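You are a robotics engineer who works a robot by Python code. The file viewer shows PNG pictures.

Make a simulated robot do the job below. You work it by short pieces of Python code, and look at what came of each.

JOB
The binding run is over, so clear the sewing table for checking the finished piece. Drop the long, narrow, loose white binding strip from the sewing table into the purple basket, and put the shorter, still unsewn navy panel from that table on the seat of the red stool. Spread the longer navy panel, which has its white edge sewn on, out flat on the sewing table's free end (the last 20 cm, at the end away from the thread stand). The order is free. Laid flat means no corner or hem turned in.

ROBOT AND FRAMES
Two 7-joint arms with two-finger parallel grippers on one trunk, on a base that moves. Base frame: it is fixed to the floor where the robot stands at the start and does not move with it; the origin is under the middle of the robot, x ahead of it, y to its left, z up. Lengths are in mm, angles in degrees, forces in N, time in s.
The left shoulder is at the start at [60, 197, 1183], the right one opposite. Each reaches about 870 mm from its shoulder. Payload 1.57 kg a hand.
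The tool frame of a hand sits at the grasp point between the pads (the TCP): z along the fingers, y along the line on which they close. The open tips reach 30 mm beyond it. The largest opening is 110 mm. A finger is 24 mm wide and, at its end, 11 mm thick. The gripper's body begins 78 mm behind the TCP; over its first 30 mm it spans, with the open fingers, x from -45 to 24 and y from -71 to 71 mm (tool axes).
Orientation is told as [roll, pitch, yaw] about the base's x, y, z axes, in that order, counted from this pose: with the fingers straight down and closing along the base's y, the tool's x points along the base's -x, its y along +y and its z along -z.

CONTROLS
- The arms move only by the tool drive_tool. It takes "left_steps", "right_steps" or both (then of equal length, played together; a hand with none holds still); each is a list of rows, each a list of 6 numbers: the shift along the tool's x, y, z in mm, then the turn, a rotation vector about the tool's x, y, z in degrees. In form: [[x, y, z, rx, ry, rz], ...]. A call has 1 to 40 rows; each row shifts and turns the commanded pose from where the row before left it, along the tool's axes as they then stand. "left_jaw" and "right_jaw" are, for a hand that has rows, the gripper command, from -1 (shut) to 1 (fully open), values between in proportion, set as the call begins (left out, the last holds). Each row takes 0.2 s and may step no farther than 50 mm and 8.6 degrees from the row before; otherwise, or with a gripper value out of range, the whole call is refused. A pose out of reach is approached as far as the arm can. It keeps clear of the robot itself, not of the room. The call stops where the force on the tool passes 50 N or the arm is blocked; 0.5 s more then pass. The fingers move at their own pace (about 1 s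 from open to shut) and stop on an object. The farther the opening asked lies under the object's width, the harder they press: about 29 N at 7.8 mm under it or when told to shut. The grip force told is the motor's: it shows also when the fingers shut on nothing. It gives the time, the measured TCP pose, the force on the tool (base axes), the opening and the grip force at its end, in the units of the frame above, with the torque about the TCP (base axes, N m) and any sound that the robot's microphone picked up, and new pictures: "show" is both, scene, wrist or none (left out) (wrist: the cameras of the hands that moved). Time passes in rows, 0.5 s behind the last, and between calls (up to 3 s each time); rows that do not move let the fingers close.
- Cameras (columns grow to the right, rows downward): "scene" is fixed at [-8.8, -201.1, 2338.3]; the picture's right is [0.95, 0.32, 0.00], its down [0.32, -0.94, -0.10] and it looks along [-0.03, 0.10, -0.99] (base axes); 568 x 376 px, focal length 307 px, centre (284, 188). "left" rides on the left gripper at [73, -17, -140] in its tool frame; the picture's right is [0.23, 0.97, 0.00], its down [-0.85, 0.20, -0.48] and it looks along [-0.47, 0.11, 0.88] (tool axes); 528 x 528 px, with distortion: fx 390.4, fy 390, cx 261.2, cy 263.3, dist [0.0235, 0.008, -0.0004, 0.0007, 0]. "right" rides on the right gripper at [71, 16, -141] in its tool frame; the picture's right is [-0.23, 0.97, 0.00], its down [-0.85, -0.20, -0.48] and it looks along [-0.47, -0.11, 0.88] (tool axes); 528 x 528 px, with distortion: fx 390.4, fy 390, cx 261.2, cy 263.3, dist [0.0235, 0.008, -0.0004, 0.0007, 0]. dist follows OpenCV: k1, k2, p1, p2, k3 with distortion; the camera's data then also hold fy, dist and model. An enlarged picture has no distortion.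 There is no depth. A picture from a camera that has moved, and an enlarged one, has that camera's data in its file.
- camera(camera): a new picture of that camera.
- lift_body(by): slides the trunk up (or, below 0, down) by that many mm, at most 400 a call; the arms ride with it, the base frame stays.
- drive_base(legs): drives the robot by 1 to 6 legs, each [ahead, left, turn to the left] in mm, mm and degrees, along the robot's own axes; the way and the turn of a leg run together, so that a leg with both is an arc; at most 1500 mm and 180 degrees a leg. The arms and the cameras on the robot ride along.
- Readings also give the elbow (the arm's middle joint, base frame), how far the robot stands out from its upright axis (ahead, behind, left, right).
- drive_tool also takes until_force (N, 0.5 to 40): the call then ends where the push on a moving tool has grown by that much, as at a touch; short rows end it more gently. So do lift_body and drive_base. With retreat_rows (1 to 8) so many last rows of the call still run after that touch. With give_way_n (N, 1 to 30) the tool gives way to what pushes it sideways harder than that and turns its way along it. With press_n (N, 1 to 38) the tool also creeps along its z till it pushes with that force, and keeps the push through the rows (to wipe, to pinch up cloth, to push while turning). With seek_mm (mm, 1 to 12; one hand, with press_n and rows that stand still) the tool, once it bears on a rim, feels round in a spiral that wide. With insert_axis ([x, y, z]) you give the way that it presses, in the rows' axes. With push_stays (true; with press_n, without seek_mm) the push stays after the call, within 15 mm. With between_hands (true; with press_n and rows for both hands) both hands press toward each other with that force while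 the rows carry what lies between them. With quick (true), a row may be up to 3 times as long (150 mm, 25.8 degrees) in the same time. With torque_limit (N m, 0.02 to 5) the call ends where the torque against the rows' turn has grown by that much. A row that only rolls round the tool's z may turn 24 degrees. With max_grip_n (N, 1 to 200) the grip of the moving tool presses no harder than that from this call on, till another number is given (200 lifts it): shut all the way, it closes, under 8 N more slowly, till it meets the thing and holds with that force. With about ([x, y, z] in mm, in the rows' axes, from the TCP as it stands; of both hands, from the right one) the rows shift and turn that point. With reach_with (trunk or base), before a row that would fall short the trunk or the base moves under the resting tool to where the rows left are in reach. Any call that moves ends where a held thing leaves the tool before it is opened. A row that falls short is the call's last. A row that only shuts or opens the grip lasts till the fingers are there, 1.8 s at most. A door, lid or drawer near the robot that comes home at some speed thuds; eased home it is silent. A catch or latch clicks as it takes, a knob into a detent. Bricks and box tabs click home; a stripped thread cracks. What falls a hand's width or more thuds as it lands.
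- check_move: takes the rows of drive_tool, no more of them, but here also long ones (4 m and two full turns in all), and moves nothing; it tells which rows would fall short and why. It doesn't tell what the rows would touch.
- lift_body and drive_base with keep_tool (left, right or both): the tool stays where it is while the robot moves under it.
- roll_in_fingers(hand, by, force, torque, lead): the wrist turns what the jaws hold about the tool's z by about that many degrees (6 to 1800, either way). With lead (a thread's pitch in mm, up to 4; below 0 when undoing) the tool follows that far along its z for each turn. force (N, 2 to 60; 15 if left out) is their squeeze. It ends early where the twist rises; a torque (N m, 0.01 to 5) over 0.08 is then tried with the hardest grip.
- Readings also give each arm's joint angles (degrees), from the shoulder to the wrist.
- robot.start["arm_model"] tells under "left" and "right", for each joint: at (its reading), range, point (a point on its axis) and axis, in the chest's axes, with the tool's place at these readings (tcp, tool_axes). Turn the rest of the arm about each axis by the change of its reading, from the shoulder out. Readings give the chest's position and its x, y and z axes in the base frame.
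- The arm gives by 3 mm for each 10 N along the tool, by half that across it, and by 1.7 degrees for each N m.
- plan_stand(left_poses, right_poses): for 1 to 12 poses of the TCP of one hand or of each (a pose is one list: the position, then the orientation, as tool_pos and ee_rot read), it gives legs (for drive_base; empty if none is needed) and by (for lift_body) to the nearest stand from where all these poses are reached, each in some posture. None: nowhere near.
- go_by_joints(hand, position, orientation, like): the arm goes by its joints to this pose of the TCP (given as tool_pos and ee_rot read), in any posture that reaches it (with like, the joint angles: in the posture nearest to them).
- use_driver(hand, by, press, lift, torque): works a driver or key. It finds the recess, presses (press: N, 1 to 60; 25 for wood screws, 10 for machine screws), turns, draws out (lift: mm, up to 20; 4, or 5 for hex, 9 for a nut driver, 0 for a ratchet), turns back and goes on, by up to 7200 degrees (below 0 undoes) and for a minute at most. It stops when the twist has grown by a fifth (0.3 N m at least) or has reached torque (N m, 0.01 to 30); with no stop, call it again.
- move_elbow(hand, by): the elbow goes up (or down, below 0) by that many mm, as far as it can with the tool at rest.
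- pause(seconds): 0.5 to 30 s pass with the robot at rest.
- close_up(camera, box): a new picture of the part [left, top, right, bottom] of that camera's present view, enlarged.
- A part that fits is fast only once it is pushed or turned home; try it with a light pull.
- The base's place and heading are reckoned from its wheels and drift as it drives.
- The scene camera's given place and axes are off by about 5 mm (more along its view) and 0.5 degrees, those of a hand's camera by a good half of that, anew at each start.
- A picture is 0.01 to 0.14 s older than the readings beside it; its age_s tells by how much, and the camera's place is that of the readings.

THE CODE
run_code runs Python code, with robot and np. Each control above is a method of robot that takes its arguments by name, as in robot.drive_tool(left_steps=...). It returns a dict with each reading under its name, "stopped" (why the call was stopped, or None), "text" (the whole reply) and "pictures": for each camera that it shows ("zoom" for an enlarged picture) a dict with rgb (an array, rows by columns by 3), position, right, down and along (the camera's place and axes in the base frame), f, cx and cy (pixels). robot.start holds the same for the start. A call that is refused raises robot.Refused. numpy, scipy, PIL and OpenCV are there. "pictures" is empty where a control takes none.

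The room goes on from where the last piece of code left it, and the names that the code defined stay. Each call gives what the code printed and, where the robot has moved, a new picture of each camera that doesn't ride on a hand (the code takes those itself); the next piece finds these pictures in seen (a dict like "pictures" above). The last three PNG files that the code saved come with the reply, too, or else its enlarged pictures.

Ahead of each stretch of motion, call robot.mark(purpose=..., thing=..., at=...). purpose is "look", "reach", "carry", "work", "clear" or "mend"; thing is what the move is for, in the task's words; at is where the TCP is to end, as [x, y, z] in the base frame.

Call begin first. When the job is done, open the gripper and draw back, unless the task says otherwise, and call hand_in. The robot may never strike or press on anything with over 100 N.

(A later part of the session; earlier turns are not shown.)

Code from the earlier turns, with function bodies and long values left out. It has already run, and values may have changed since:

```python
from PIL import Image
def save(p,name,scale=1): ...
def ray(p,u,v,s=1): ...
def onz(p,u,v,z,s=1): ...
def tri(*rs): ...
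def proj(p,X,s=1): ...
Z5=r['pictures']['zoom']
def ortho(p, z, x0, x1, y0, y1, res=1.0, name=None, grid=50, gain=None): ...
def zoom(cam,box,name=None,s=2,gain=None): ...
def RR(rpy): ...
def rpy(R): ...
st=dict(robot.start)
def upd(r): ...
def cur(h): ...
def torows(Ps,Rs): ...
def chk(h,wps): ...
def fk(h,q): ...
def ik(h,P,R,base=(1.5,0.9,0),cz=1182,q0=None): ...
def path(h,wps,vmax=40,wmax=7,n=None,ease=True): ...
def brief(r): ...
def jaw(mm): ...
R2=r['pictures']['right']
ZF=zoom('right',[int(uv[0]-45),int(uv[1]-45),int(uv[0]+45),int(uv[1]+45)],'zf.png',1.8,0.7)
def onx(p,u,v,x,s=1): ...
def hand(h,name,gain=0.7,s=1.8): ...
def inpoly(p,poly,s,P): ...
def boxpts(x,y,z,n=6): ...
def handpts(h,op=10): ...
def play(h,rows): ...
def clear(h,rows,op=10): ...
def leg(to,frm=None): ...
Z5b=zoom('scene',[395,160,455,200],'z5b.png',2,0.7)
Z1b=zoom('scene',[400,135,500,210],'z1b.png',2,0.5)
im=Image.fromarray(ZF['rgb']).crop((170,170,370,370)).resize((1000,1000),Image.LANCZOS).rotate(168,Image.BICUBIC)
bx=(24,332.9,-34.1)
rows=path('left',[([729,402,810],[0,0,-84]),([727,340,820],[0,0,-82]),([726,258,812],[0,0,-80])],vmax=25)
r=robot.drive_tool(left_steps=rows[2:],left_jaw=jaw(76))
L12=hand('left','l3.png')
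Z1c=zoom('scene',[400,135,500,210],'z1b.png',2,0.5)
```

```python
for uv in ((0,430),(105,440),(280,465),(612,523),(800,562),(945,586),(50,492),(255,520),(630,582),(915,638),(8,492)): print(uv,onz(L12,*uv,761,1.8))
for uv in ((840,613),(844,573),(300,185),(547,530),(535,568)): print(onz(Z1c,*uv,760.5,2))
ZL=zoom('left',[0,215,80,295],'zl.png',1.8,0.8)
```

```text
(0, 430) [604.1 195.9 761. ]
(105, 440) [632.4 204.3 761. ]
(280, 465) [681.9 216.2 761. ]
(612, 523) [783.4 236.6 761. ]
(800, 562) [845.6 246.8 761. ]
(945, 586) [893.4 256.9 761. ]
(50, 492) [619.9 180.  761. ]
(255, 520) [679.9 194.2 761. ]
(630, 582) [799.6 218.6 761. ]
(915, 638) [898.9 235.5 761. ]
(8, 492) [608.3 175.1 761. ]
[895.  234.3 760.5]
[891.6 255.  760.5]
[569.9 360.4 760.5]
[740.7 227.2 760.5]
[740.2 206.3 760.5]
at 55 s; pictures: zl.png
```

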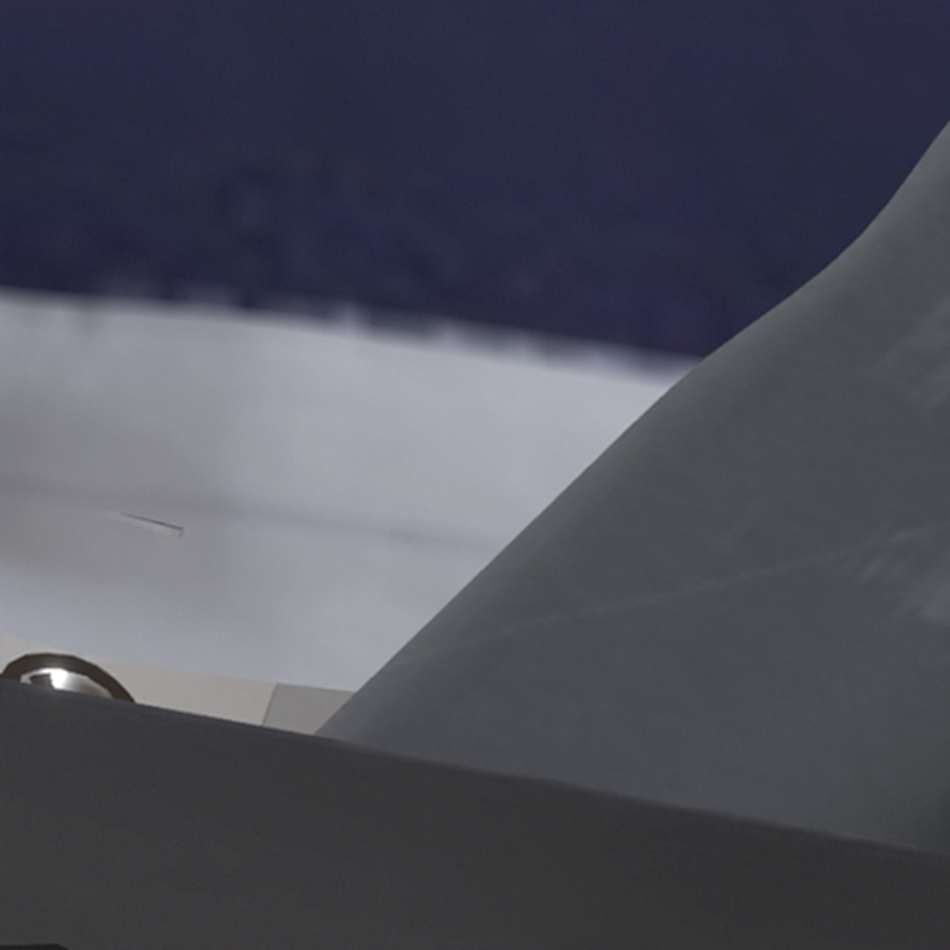

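```python
rows=path('left',[([720,226,803],[0,0,-79]),([719,220,796],[0,0,-79])],vmax=6)
r=robot.drive_tool(left_steps=rows,until_force=4); brief(r)
if r['left_tool_pos'][1]<228:
    rows=[[0]*6]*5+[[0,s,0,0,0,0] for s in (2,3,4,4,4,4,3,2)]+[[0]*6]*3
    print(robot.check_move(left_steps=rows)['text'])
    r=robot.drive_tool(left_steps=rows,press_n=12,push_stays=True); brief(r)
L13=hand('left','l3.png')
Z1c=zoom('scene',[400,135,500,210],'z1b.png',2,0.5)
Z5b=zoom('scene',[395,160,455,200],'z5b.png',2,0.7)
```

```text
stopped None; clock 58.2; robot x, y, heading [20.7, 331.9, -34.1]; chest position [25.7, 332.3, 1111.6]; left_tool_pos [720.0, 219.4, 798.0]; left_ee_rot [0.4, -0.1, -78.6]; left_ft_force [0.2, 0.2, -0.4]; left_ft_torque [-0.04, -0.01, 0.0]; left_width 76.0; left_finger_force 0.1; left_joint angles [14.0, 71.3, 9.4, 51.4, -10.8, 57.6, -49.5]; right_tool_pos [376.0, 188.2, 900.2]; right_ee_rot [-0.2, -0.1, -84.4]; right_ft_force [-0.1, -0.3, -0.2]; right_ft_torque [0.02, 0.01, 0.01]; right_width 60.2; right_finger_force 0.1; right_joint angles [11.9, 70.2, 81.1, 108.9, -73.7, 75.8, 143.5]; {"left joints allow a turn about the tool's z of": [130.0, -240.0]}
every row is in reach
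stopped None; clock 61.6; robot x, y, heading [20.7, 331.9, -34.1]; chest position [21.9, 332.4, 1110.4]; left_tool_pos [742.1, 224.3, 791.6]; left_ee_rot [0.0, -0.2, -78.6]; left_ft_force [-3.6, -1.5, 10.5]; left_ft_torque [-0.03, 0.15, 0.04]; left_width 76.6; left_finger_force 0.5; left_joint angles [14.3, 80.2, 9.8, 34.4, -10.4, 65.8, -52.6]; right_tool_pos [375.3, 188.1, 899.2]; right_ee_rot [-0.1, -0.1, -84.4]; right_ft_force [-0.3, 0.3, -0.6]; right_ft_torque [-0.02, 0.01, -0.02]; right_width 60.2; right_finger_force 0.0; right_joint angles [11.9, 70.3, 81.1, 108.7, -73.7, 75.9, 143.3]; {'left_mean force': [-4.34, -0.77, 11.87], 'left_still pressing with': 12, 'right_mean force': [-0.19, 0.28, -0.19], "left joints allow a turn about the tool's z of": [120.0, -240.0]}
at 62 s; pictures: scene, l3.png, z1b.png, z5b.png
```

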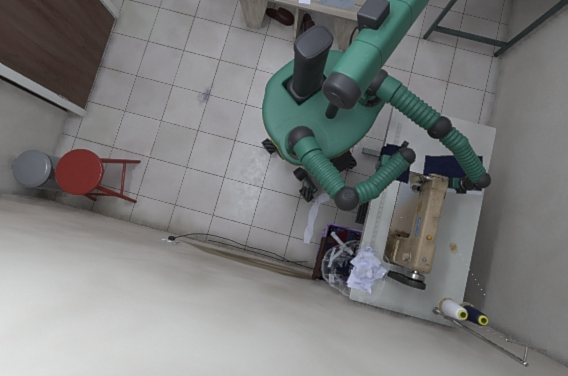

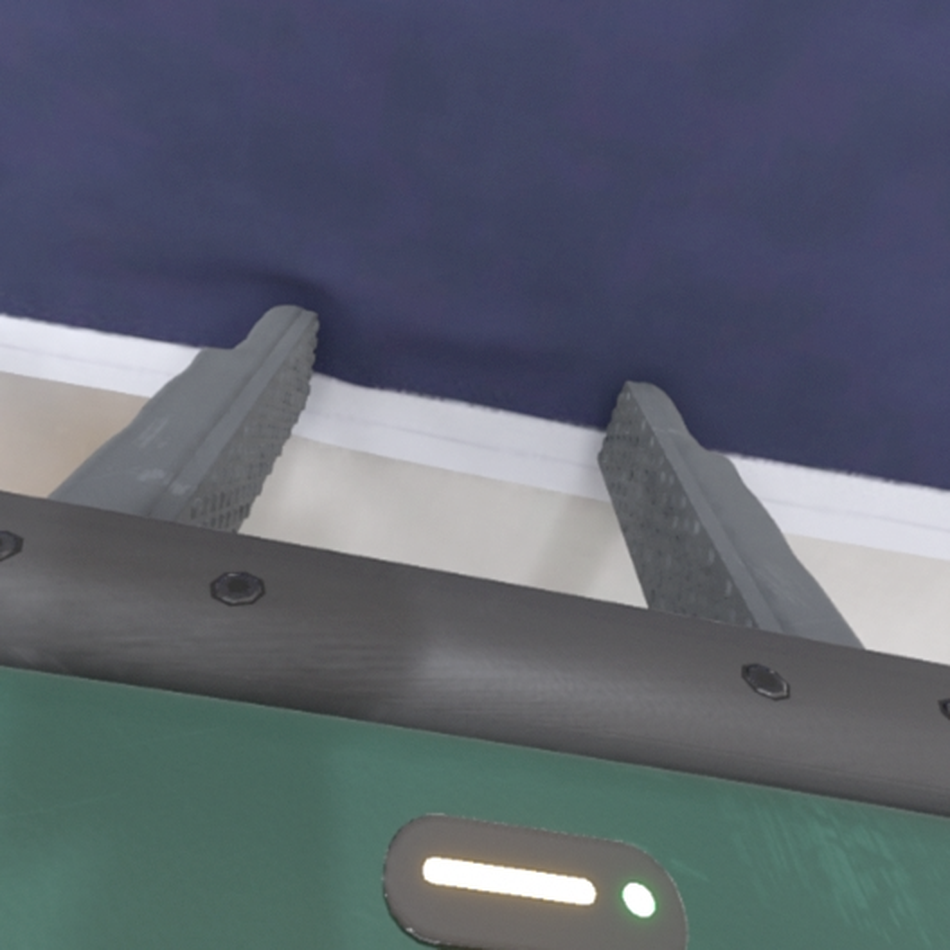

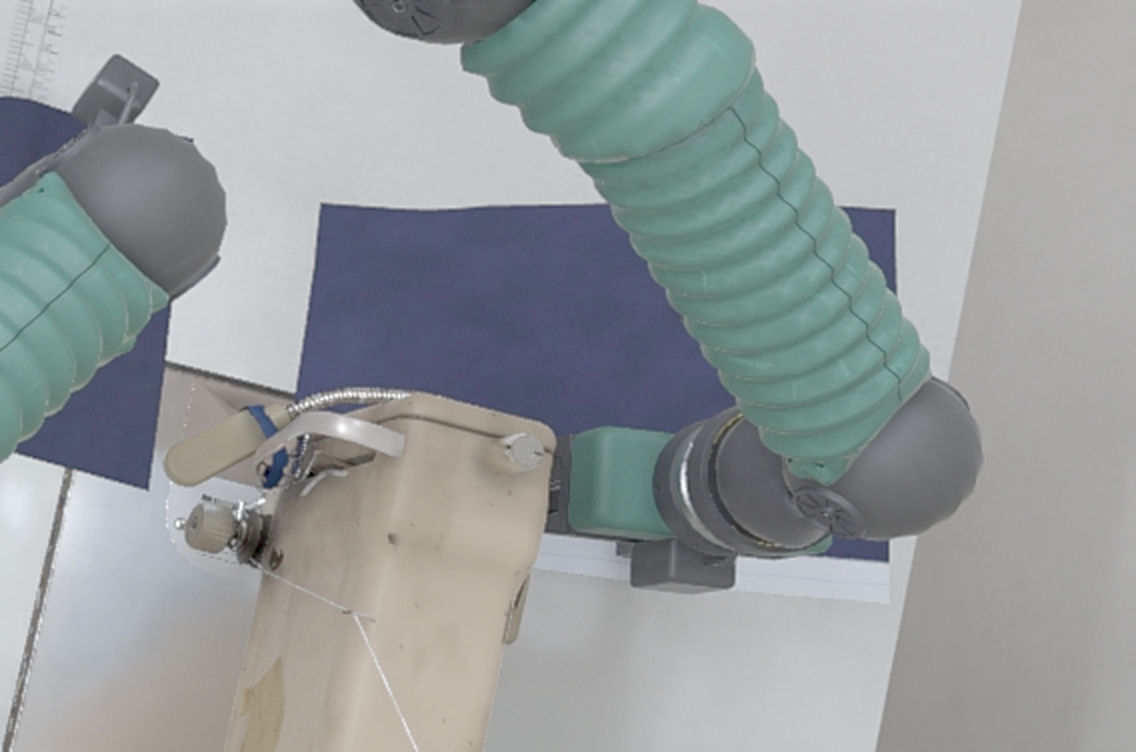

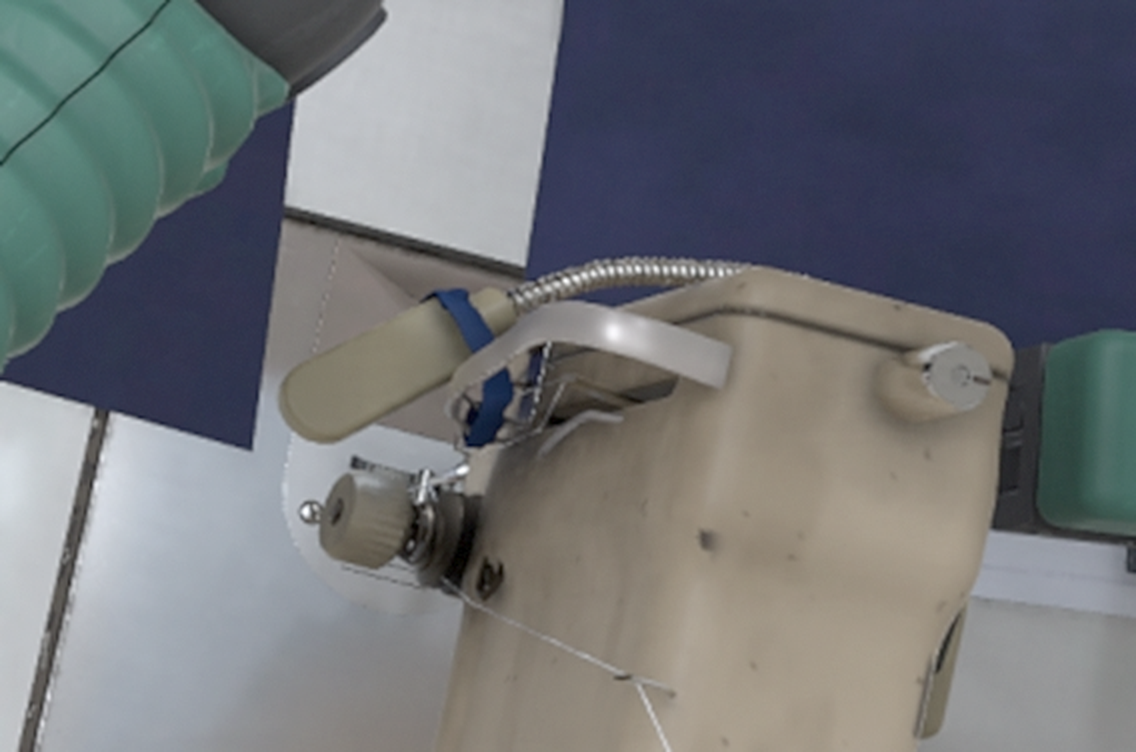

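```python
C=np.array([onz(Z1c,*uv,760.5,2) for uv in ((321,203),(895,210),(889,603))]); print(C, onz(Z5b,525,275,760.5,2),onz(L13,0,370,761,1.8))
def wrows(h,steps):
    # steps: world (dx,dy,dyaw) -> rows in the level tool frame
    yaw=st[h+'_ee_rot'][2];rows=[]
    for dx,dy,da in steps:
        d=RR([0,0,yaw]).inv().apply([dx,dy,0]);rows.append([float(d[0]),float(d[1]),0,0,0,float(-da)]);yaw+=da
    return rows
robot.mark(purpose='work',thing='longer navy panel',at=[700,420,792])
w=np.array([0.4,0.8,1,1,1,1,1,1,0.8,0.4]);w/=w.sum()
rows=wrows('left',[(-4*k,60*k,-4*k) for k in w])
r=robot.drive_tool(left_steps=rows,press_n=7,push_stays=True); brief(r)
L14=hand('left','l3.png')
ZT2=zoom('scene',[380,90,520,215]); ortho(ZT2,760,450,980,100,700,0.6,'o1.png',gain=0.6)
```

```text
[[582.9 354.7 760.5]
 [867.3 447.4 760.5]
 [917.5 247.4 760.5]] [598.4 251.7 760.5] [629.5 184.6 761. ]
stopped None; clock 64.0; robot x, y, heading [20.7, 331.9, -34.1]; chest position [24.2, 333.6, 1110.6]; left_tool_pos [739.4, 284.0, 790.5]; left_ee_rot [0.3, -0.3, -82.6]; left_ft_force [0.3, -0.1, 5.1]; left_ft_torque [-0.03, 0.24, 0.07]; left_width 75.9; left_finger_force 0.1; left_joint angles [21.1, 71.4, 10.2, 52.6, -11.4, 56.3, -60.0]; right_tool_pos [376.1, 189.0, 900.8]; right_ee_rot [-0.1, -0.1, -84.4]; right_ft_force [-0.1, 0.3, 0.4]; right_ft_torque [-0.01, -0.01, -0.02]; right_width 60.2; right_finger_force 0.0; right_joint angles [11.9, 70.2, 81.1, 108.8, -73.7, 75.9, 143.4]; {'left_still pressing with': 7, "left joints allow a turn about the tool's z of": [120.0, -260.0]}
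at 64 s; pictures: scene, l3.png, o1.png
```

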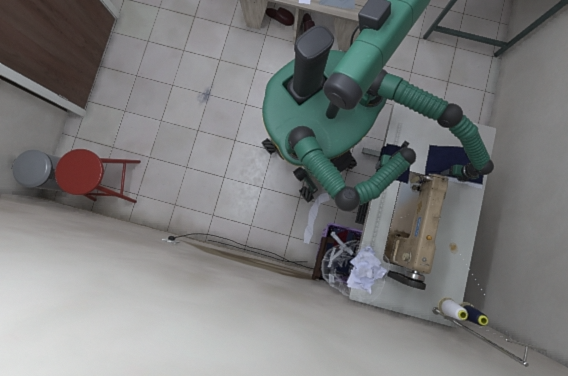

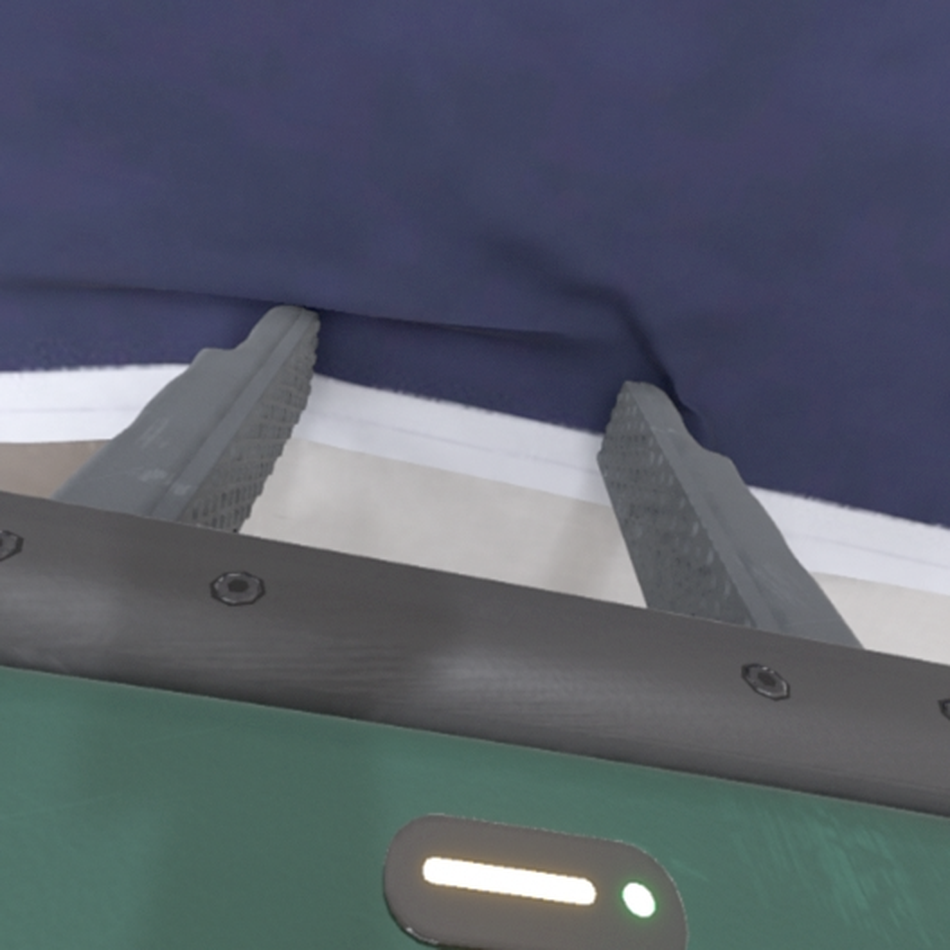

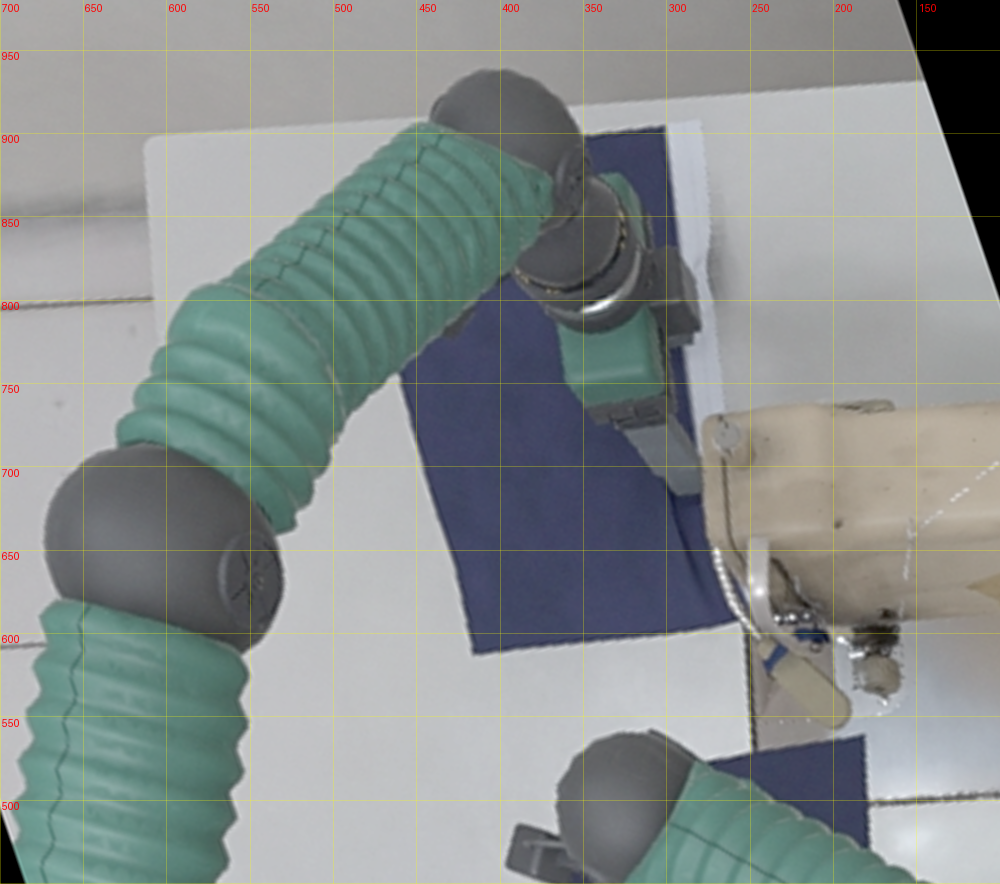

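```python
robot.mark(purpose='reach',thing='longer navy panel',at=[742,424,792])
rows=path('left',[([739,287,812],[0,0,-82.6]),([740,350,826],[0,0,-80]),([742,418,806],[0,0,-78])],vmax=25)
r=robot.drive_tool(left_steps=rows[:2]); upd(r)
r=robot.drive_tool(left_steps=rows[2:],left_jaw=1); brief(r)
L15=hand('left','l3.png')
ZT2=zoom('scene',[400,105,510,200],'z1b.png',2,0.5); ortho(ZT2,760,450,980,100,700,0.6,'o1.png',gain=0.6)
```

```text
stopped None; clock 66.8; robot x, y, heading [20.7, 331.9, -34.1]; chest position [24.7, 331.8, 1111.1]; left_tool_pos [743.3, 419.3, 802.9]; left_ee_rot [0.2, -0.2, -78.2]; left_ft_force [0.0, -0.4, 0.0]; left_ft_torque [0.02, -0.03, -0.02]; left_width 110.0; left_finger_force 0.1; left_joint angles [34.9, 64.5, 9.4, 64.4, -10.7, 51.6, -68.2]; right_tool_pos [375.2, 188.3, 899.4]; right_ee_rot [-0.2, -0.1, -84.4]; right_ft_force [0.1, 0.1, -0.2]; right_ft_torque [0.01, -0.01, 0.01]; right_width 60.2; right_finger_force 0.1; right_joint angles [12.1, 70.2, 81.1, 108.9, -73.7, 75.8, 143.4]; {"left joints allow a turn about the tool's z of": [120.0, -270.0]}
at 67 s; pictures: scene, l3.png, z1b.png, o1.png
```

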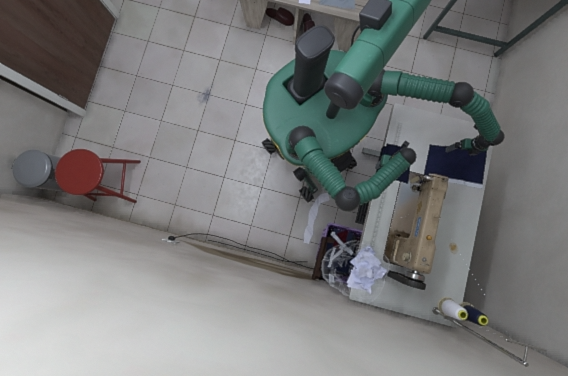

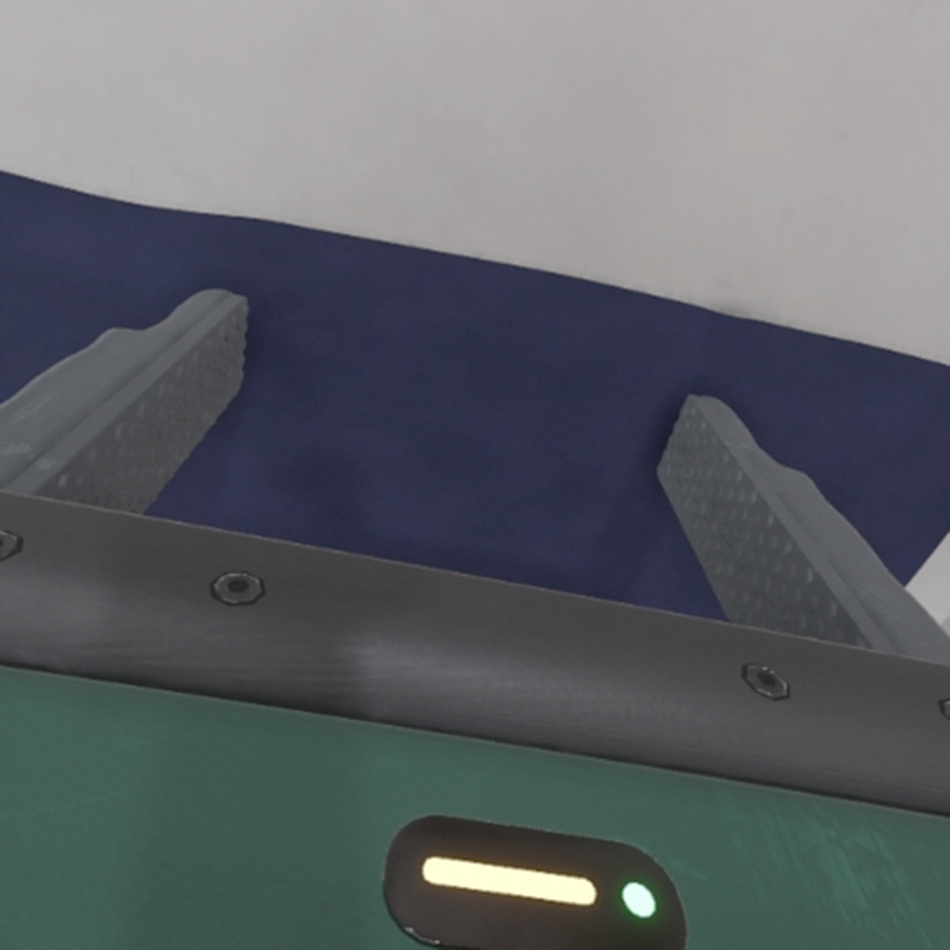

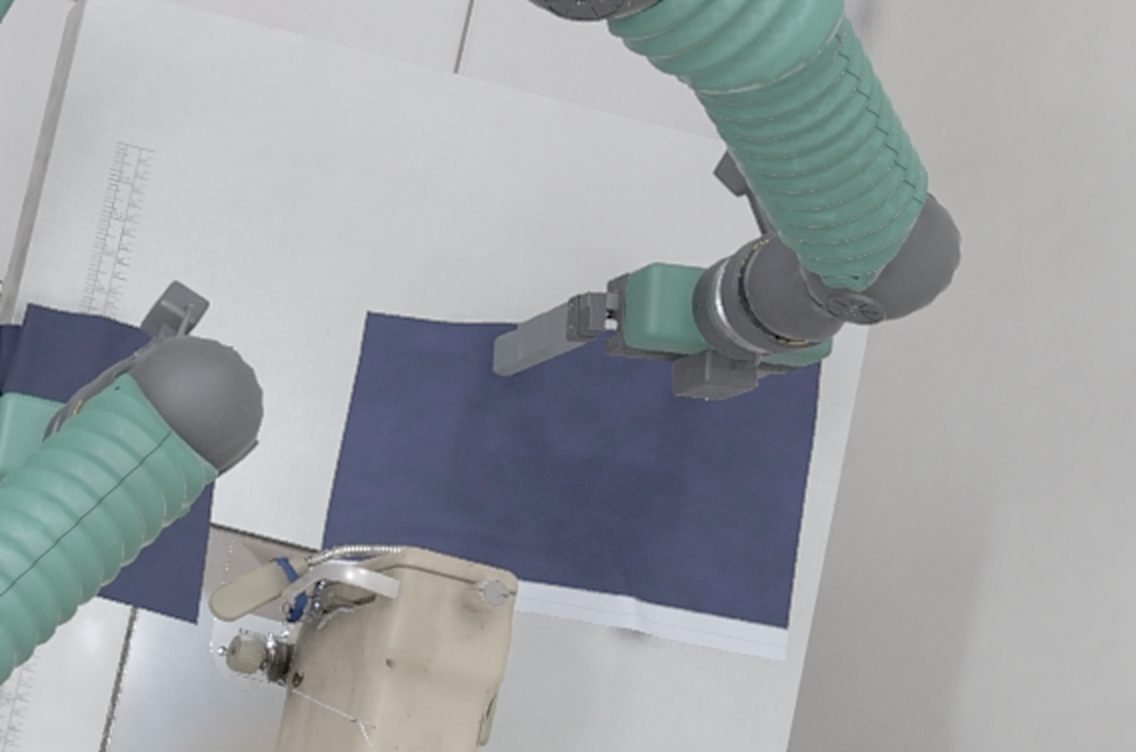

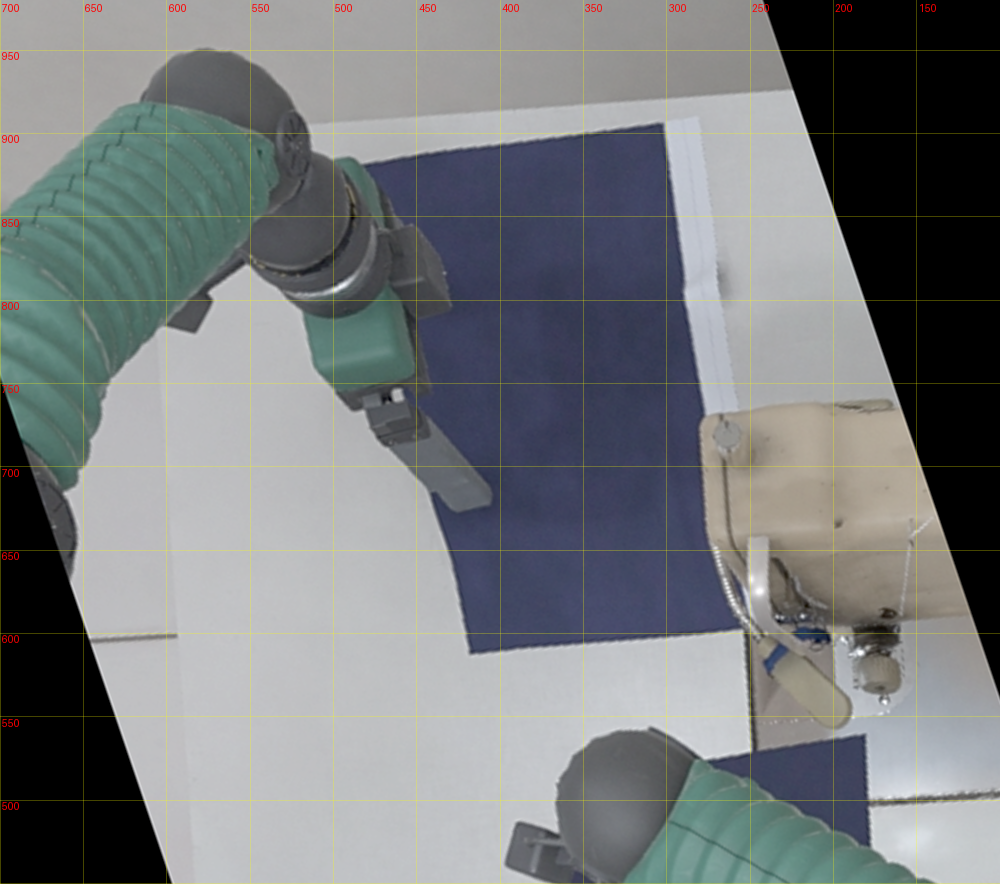

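```python
robot.mark(purpose='work',thing='longer navy panel',at=[711,564,792])
w=np.array([0.4,0.8]+[1]*12+[0.8,0.4]);w/=w.sum()
rows=[[0,0,3,0,0,0],[0,0,2,0,0,0]]+[[0]*6]*4+wrows('left',[(-30*k,125*k,-7*k) for k in w])
r=robot.drive_tool(left_steps=rows,press_n=7,push_stays=True); brief(r)
L16=hand('left','l3.png')
ZT2=zoom('scene',[400,100,510,195],'z1b.png',2,0.5); ortho(ZT2,760,450,980,100,700,0.6,'o1.png',gain=0.6)
```

```text
stopped None; clock 71.8; robot x, y, heading [20.7, 331.9, -34.1]; chest position [24.2, 331.6, 1110.2]; left_tool_pos [715.0, 543.2, 791.4]; left_ee_rot [0.0, 0.2, -84.9]; left_ft_force [0.2, -1.1, 7.6]; left_ft_torque [-0.07, 0.01, 0.04]; left_width 110.0; left_finger_force 0.1; left_joint angles [49.2, 62.3, 10.6, 72.6, -13.3, 46.2, -85.6]; right_tool_pos [375.9, 188.7, 900.3]; right_ee_rot [-0.1, -0.1, -84.4]; right_ft_force [-0.2, -0.4, -0.3]; right_ft_torque [0.02, 0.01, -0.03]; right_width 60.2; right_finger_force 0.0; right_joint angles [12.0, 70.3, 81.1, 108.8, -73.7, 75.8, 143.3]; {'left_still pressing with': 7, "left joints allow a turn about the tool's z of": [100.0, -300.0]}
at 72 s; pictures: scene, l3.png, z1b.png, o1.png
```

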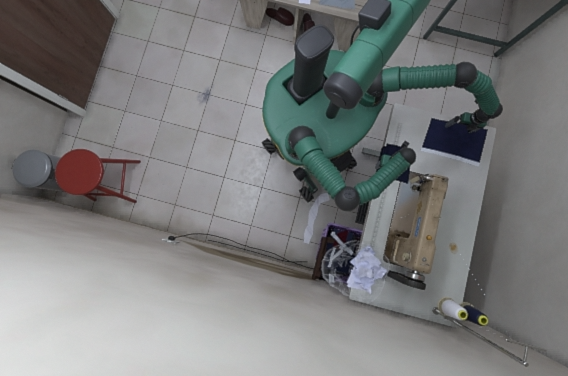

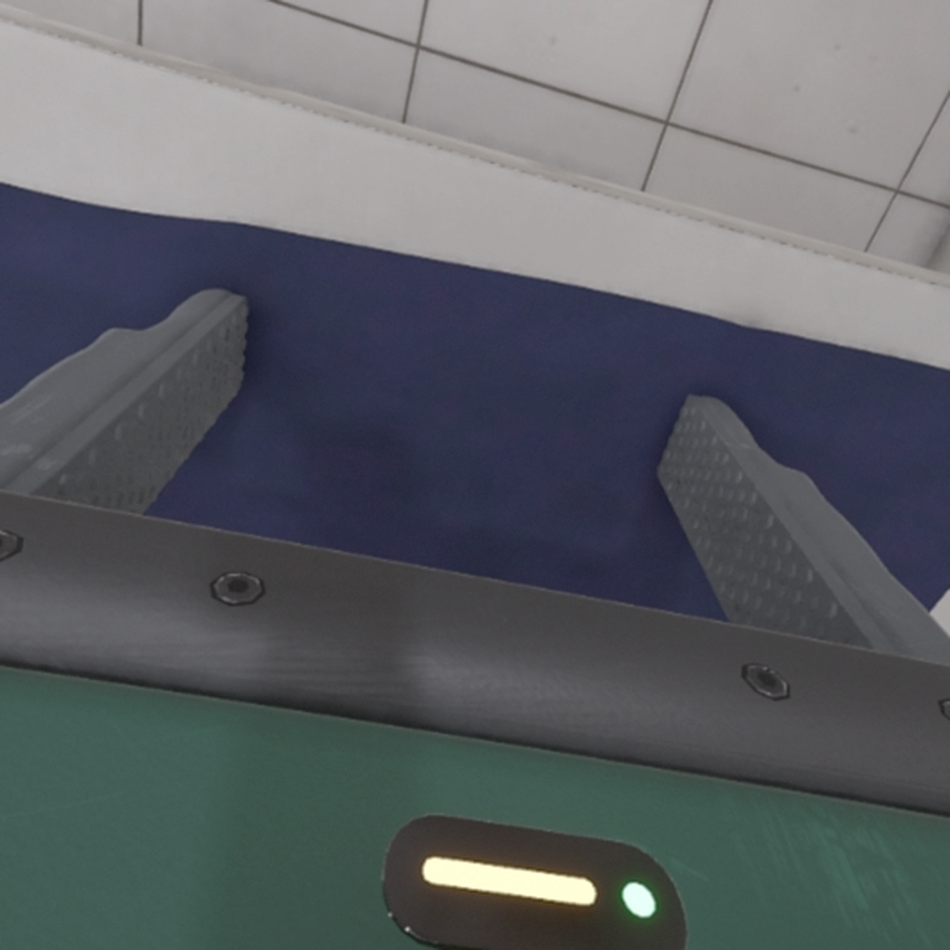

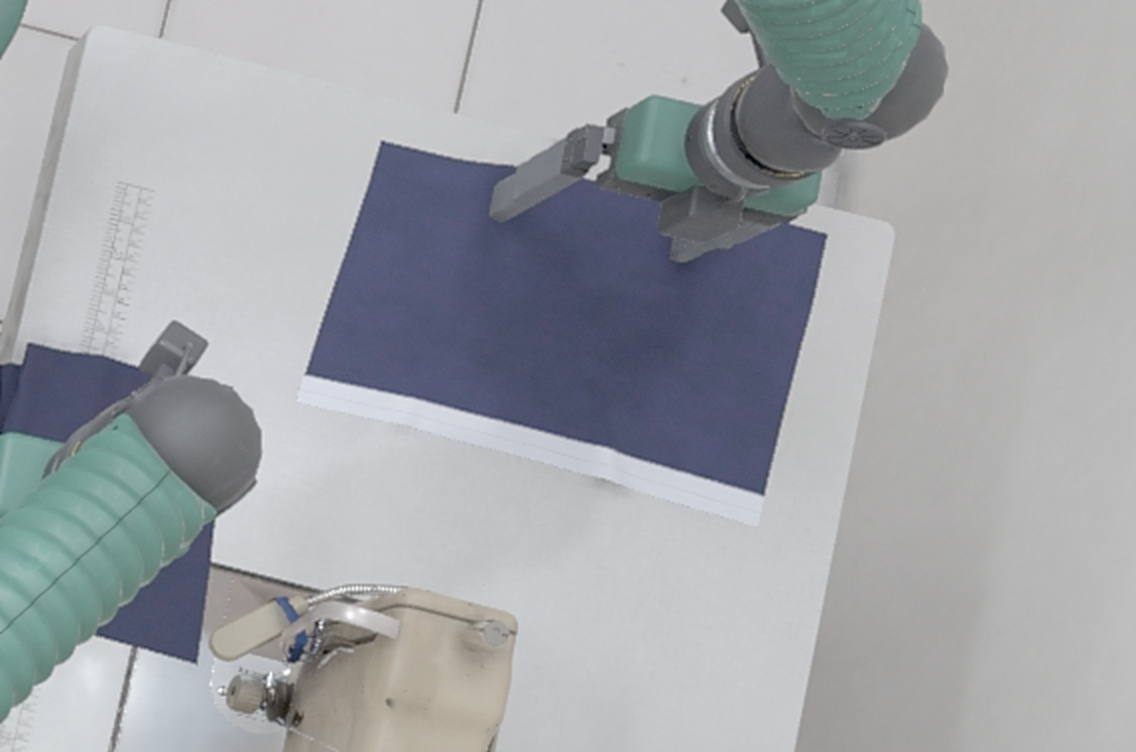

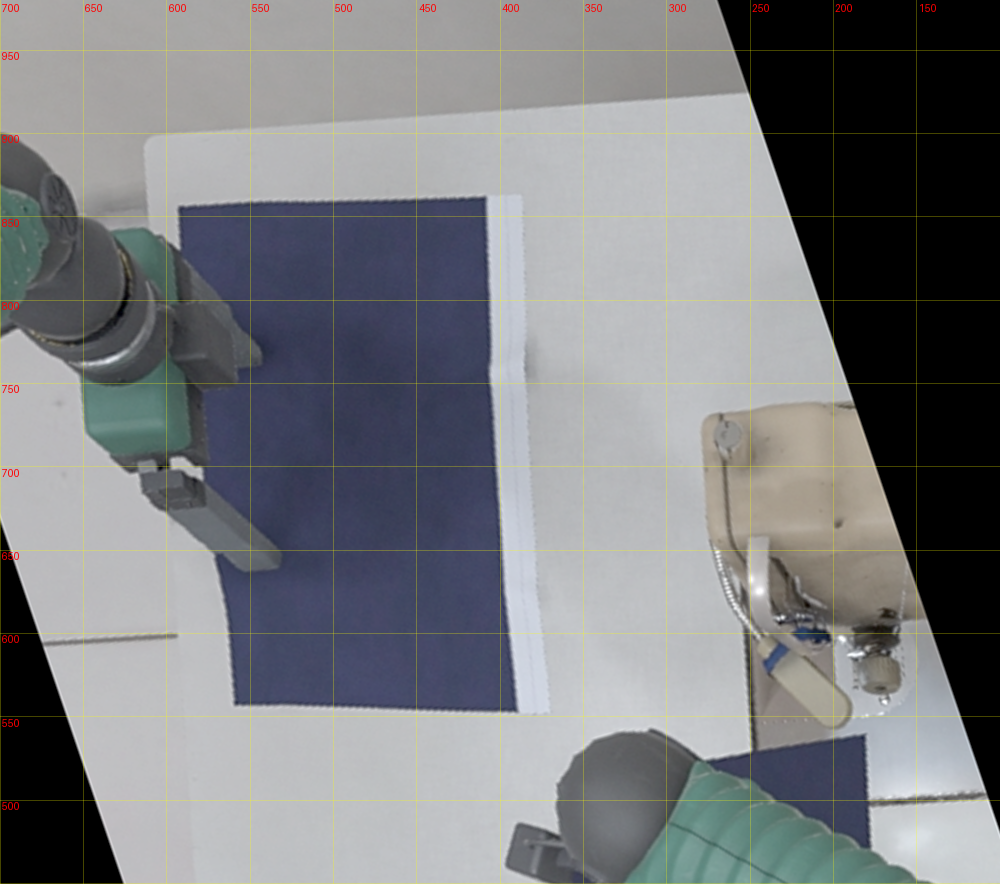

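```python
w=np.array([0.5,1,1,1,0.5]);w/=w.sum()
r=robot.drive_tool(left_steps=wrows('left',[(-1.5*k,21*k,0) for k in w])+[[0]*6],press_n=7,push_stays=True); brief(r)
L16=hand('left','l3.png')
def gap(P): return (576+0.0727*(P[0]-358)-P[1])*0.997
robot.mark(purpose='clear',thing='longer navy panel',at=[540,520,950])
p,R=cur('left')
rows=path('left',[(p+[0,0,25],R),(p+[-50,-8,100],[0,0,-78]),([540,520,950],[0,0,-60])],vmax=35)
r=robot.drive_tool(left_steps=rows); brief(r)
ZT2=zoom('scene',[400,100,510,195],'z1b.png',2,0.5); ortho(ZT2,760,300,980,100,700,0.7,'o1.png',gain=0.6)
```

```text
stopped None; clock 73.3; robot x, y, heading [20.7, 331.9, -34.1]; chest position [24.5, 331.7, 1110.2]; left_tool_pos [712.5, 565.2, 791.9]; left_ee_rot [0.0, 0.0, -85.0]; left_ft_force [-0.2, -0.4, 7.2]; left_ft_torque [-0.02, 0.07, 0.01]; left_width 110.0; left_finger_force 0.1; left_joint angles [51.6, 62.6, 10.9, 71.9, -13.3, 46.6, -88.2]; right_tool_pos [376.1, 188.8, 900.1]; right_ee_rot [-0.1, -0.1, -84.4]; right_ft_force [0.2, -1.1, -0.4]; right_ft_torque [-0.02, -0.01, -0.01]; right_width 60.2; right_finger_force 0.0; right_joint angles [12.0, 70.3, 81.1, 108.8, -73.7, 75.8, 143.3]; {'left_still pressing with': 7, "left joints allow a turn about the tool's z of": [100.0, -300.0]}
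stopped None; clock 75.8; robot x, y, heading [20.7, 331.9, -34.1]; chest position [23.3, 333.0, 1111.1]; left_tool_pos [539.9, 521.1, 946.8]; left_ee_rot [0.1, 0.1, -60.2]; left_ft_force [0.3, -0.3, -0.6]; left_ft_torque [0.04, -0.04, -0.02]; left_width 110.0; left_finger_force 0.2; left_joint angles [51.5, 17.4, 9.1, 120.6, -4.2, 42.1, -65.7]; right_tool_pos [376.1, 189.0, 899.9]; right_ee_rot [-0.2, -0.1, -84.4]; right_ft_force [-0.4, 0.9, 1.1]; right_ft_torque [0.01, 0.01, 0.0]; right_width 60.2; right_finger_force 0.1; right_joint angles [12.0, 70.3, 81.1, 108.7, -73.7, 75.9, 143.2]; {"left joints allow a turn about the tool's z of": [160.0, -290.0]}
at 76 s; pictures: scene, l3.png, z1b.png, o1.png
```

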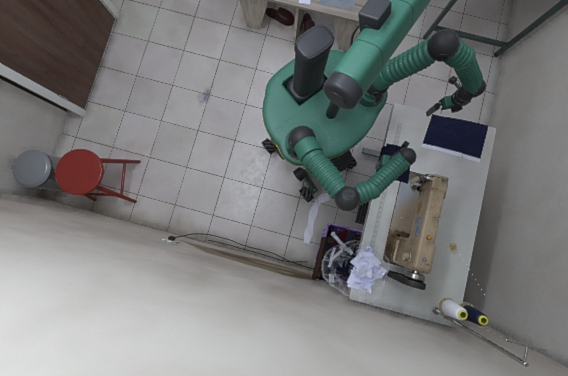

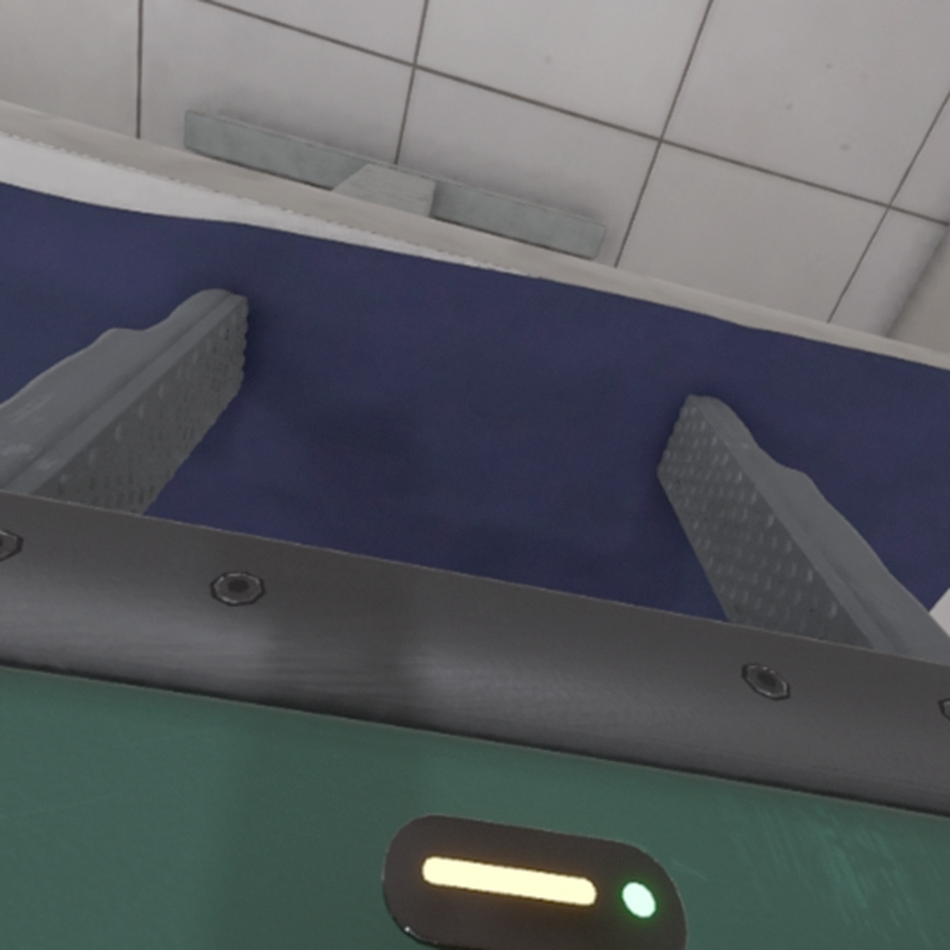

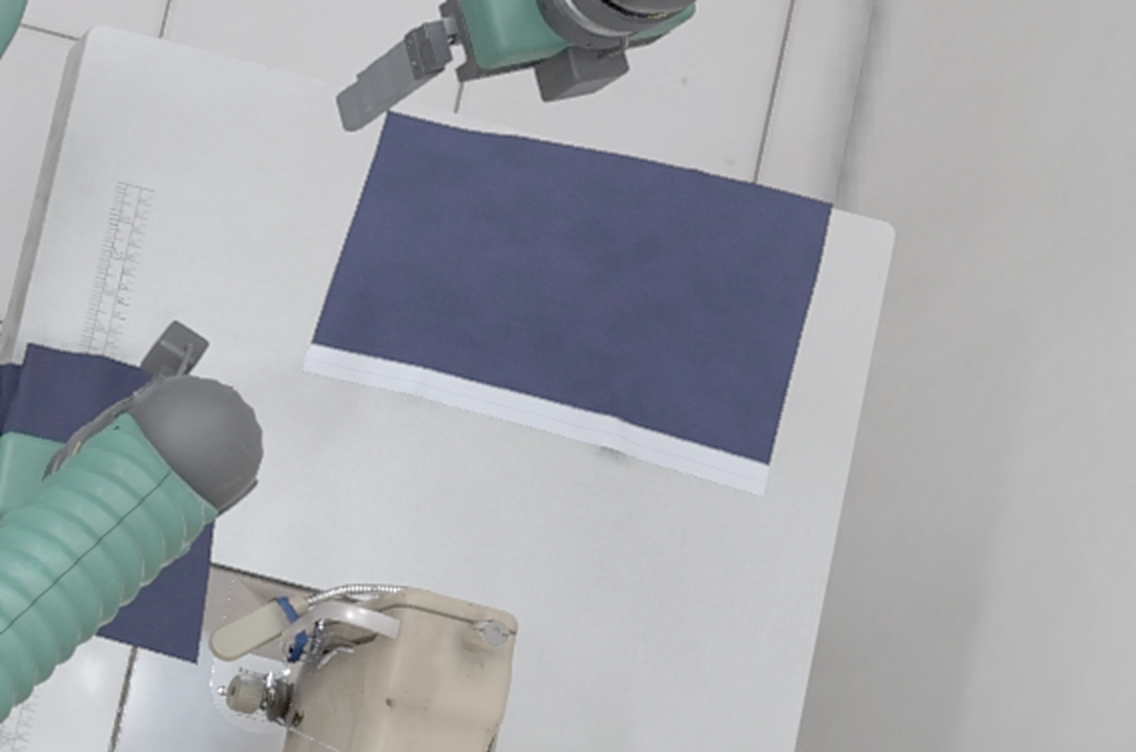

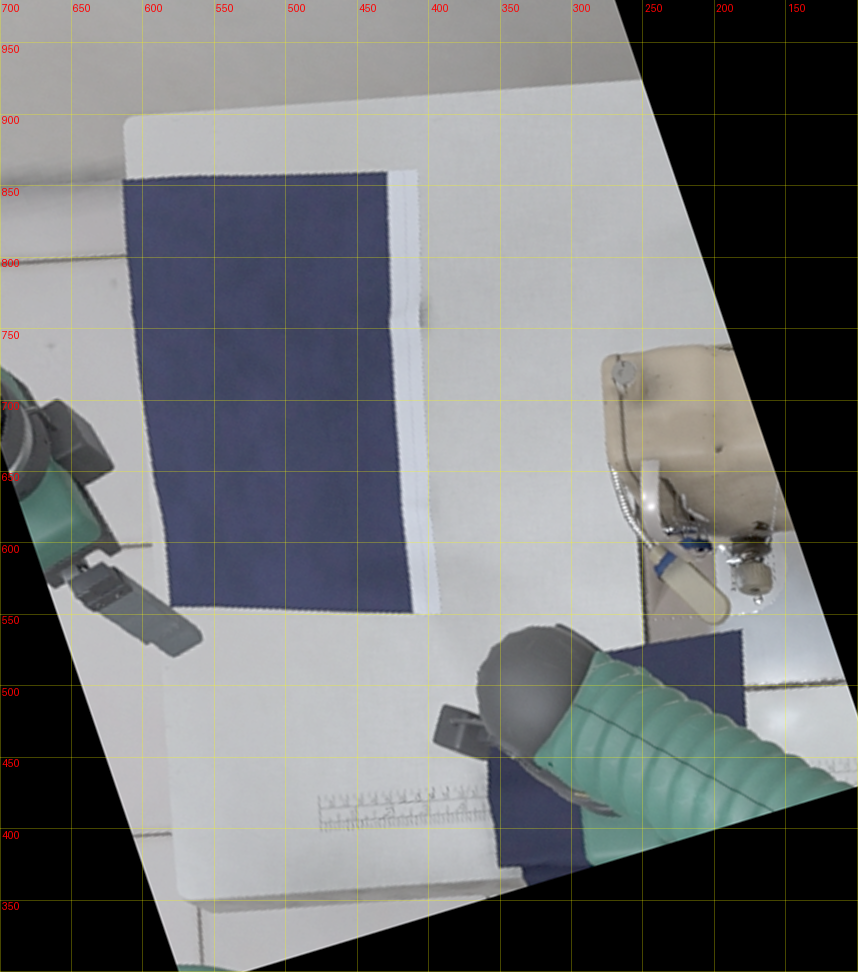

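```python
print([round(gap(onz(ZT2,*uv,760.5,2))) for uv in ((388,111),(832,204),(763,494),(304,371))])
pl=robot.camera(camera='left')['pictures']['left']; uv=proj(pl,[590,560,761])[0]
zoom('left',[int(uv[0]-90),int(max(uv[1]-90,0)),int(uv[0]+90),int(uv[1]+90)],'zl.png',1.6,0.6)
OB={'lamp':boxpts((470,580),(130,215),(880,1010),12)}
rows=path('right',[([415,258,845],[0,0,-84]),([424,268,803],[0,0,-84])],vmax=25)
c=robot.check_move(right_steps=rows+[[0,0,12,0,0,0]])['text'];print(len(rows),c,clear('right',rows,60))
if c.startswith('every'):
    robot.mark(purpose='reach',thing='shorter navy panel',at=[424,268,793])
    print('lamp',[ (z,onz(Z5,285,405,z,2)) for z in (850,900,950,1000)])
```

```text
[10, -2, 203, 198]
8 every row is in reach {'lamp': 6}
lamp [(850, array([514.3, 173.1, 850. ])), (900, array([496.7, 160.6, 900. ])), (950, array([479.2, 148. , 950. ])), (1000, array([ 461.6,  135.4, 1000. ]))]
at 76 s; pictures: scene, zl.png
```

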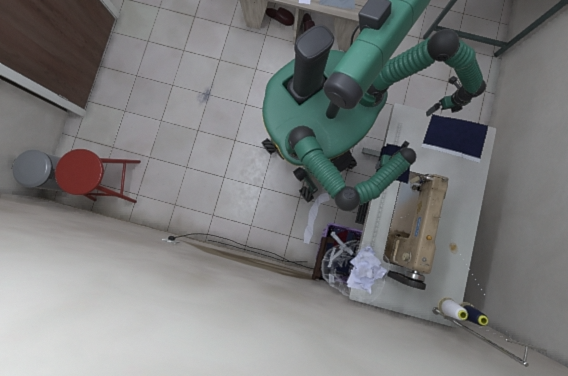

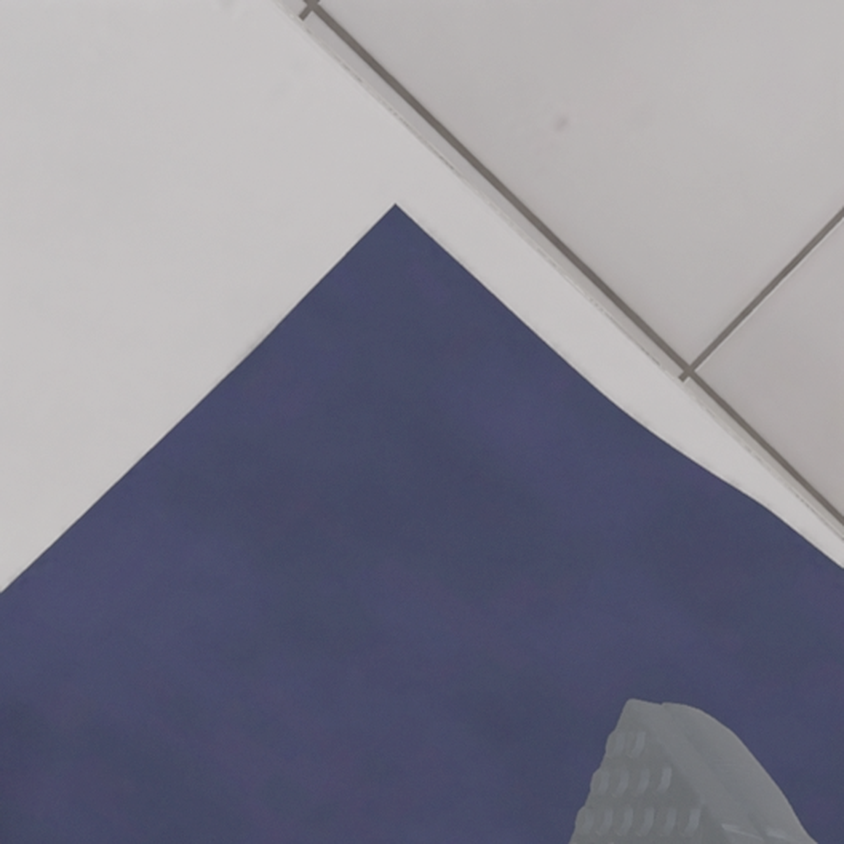

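```python
r=robot.drive_tool(right_steps=rows); brief(r)
R10=hand('right','r2.png',0.55)
r=robot.drive_tool(right_steps=[[0,0,3,0,0,0],[0,0,2,0,0,0]]+[[0]*6]*4,press_n=5); brief(r)
r=robot.drive_tool(right_steps=[[0]*6]*5,right_jaw=-1,max_grip_n=25,press_n=4); brief(r)
R11=hand('right','r3.png',0.55)
```

```text
stopped None; clock 77.9; robot x, y, heading [20.7, 331.9, -34.1]; chest position [23.6, 333.5, 1110.7]; left_tool_pos [539.6, 521.1, 946.8]; left_ee_rot [0.0, 0.1, -60.3]; left_ft_force [-0.7, 0.8, 0.2]; left_ft_torque [-0.02, 0.03, -0.02]; left_width 110.0; left_finger_force 0.1; left_joint angles [51.4, 17.3, 9.1, 120.7, -4.2, 42.3, -65.7]; right_tool_pos [423.9, 267.7, 801.8]; right_ee_rot [0.0, -0.1, -83.9]; right_ft_force [-0.6, -0.1, -0.1]; right_ft_torque [0.01, 0.01, 0.0]; right_width 60.2; right_finger_force 0.1; right_joint angles [-7.4, 81.4, 70.3, 91.3, -81.5, 70.3, 145.4]; {"right joints allow a turn about the tool's z of": [30.0, -310.0]}
stopped None; clock 79.3; robot x, y, heading [20.7, 331.9, -34.1]; chest position [23.2, 333.5, 1110.7]; left_tool_pos [539.4, 521.1, 946.7]; left_ee_rot [0.0, 0.1, -60.3]; left_ft_force [-0.3, -0.5, 0.2]; left_ft_torque [-0.02, -0.01, -0.04]; left_width 110.0; left_finger_force 0.2; left_joint angles [51.4, 17.4, 9.1, 120.7, -4.3, 42.3, -65.7]; right_tool_pos [424.2, 267.1, 792.7]; right_ee_rot [-0.4, 0.1, -84.0]; right_ft_force [0.0, -0.2, 5.5]; right_ft_torque [0.01, 0.2, -0.01]; right_width 60.0; right_finger_force 0.1; right_joint angles [-7.8, 82.2, 69.3, 90.6, -81.8, 69.5, 145.1]; {'left_mean force': [-0.13, 0.12, 0.19], 'right_mean force': [0.04, -0.16, 3.29], "right joints allow a turn about the tool's z of": [30.0, -310.0]}
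stopped None; clock 82.1; robot x, y, heading [20.7, 331.9, -34.1]; chest position [23.2, 333.5, 1110.7]; left_tool_pos [539.4, 521.1, 946.9]; left_ee_rot [0.0, 0.1, -60.3]; left_ft_force [0.0, 0.3, 0.5]; left_ft_torque [-0.02, -0.03, -0.02]; left_width 110.0; left_finger_force 0.1; left_joint angles [51.4, 17.4, 9.1, 120.6, -4.2, 42.3, -65.7]; right_tool_pos [423.7, 267.1, 793.0]; right_ee_rot [-0.1, 0.2, -83.7]; right_ft_force [0.1, 0.4, 5.4]; right_ft_torque [0.01, 0.01, -0.01]; right_width 3.7; right_finger_force 29.5; right_joint angles [-7.6, 82.0, 69.3, 91.0, -81.8, 69.1, 145.2]; {'left_mean force': [-0.19, 0.01, -0.24], 'right_mean force': [-0.31, 0.01, 4.15], "right joints allow a turn about the tool's z of": [30.0, -310.0]}
at 82 s; pictures: scene, r2.png, r3.png
```

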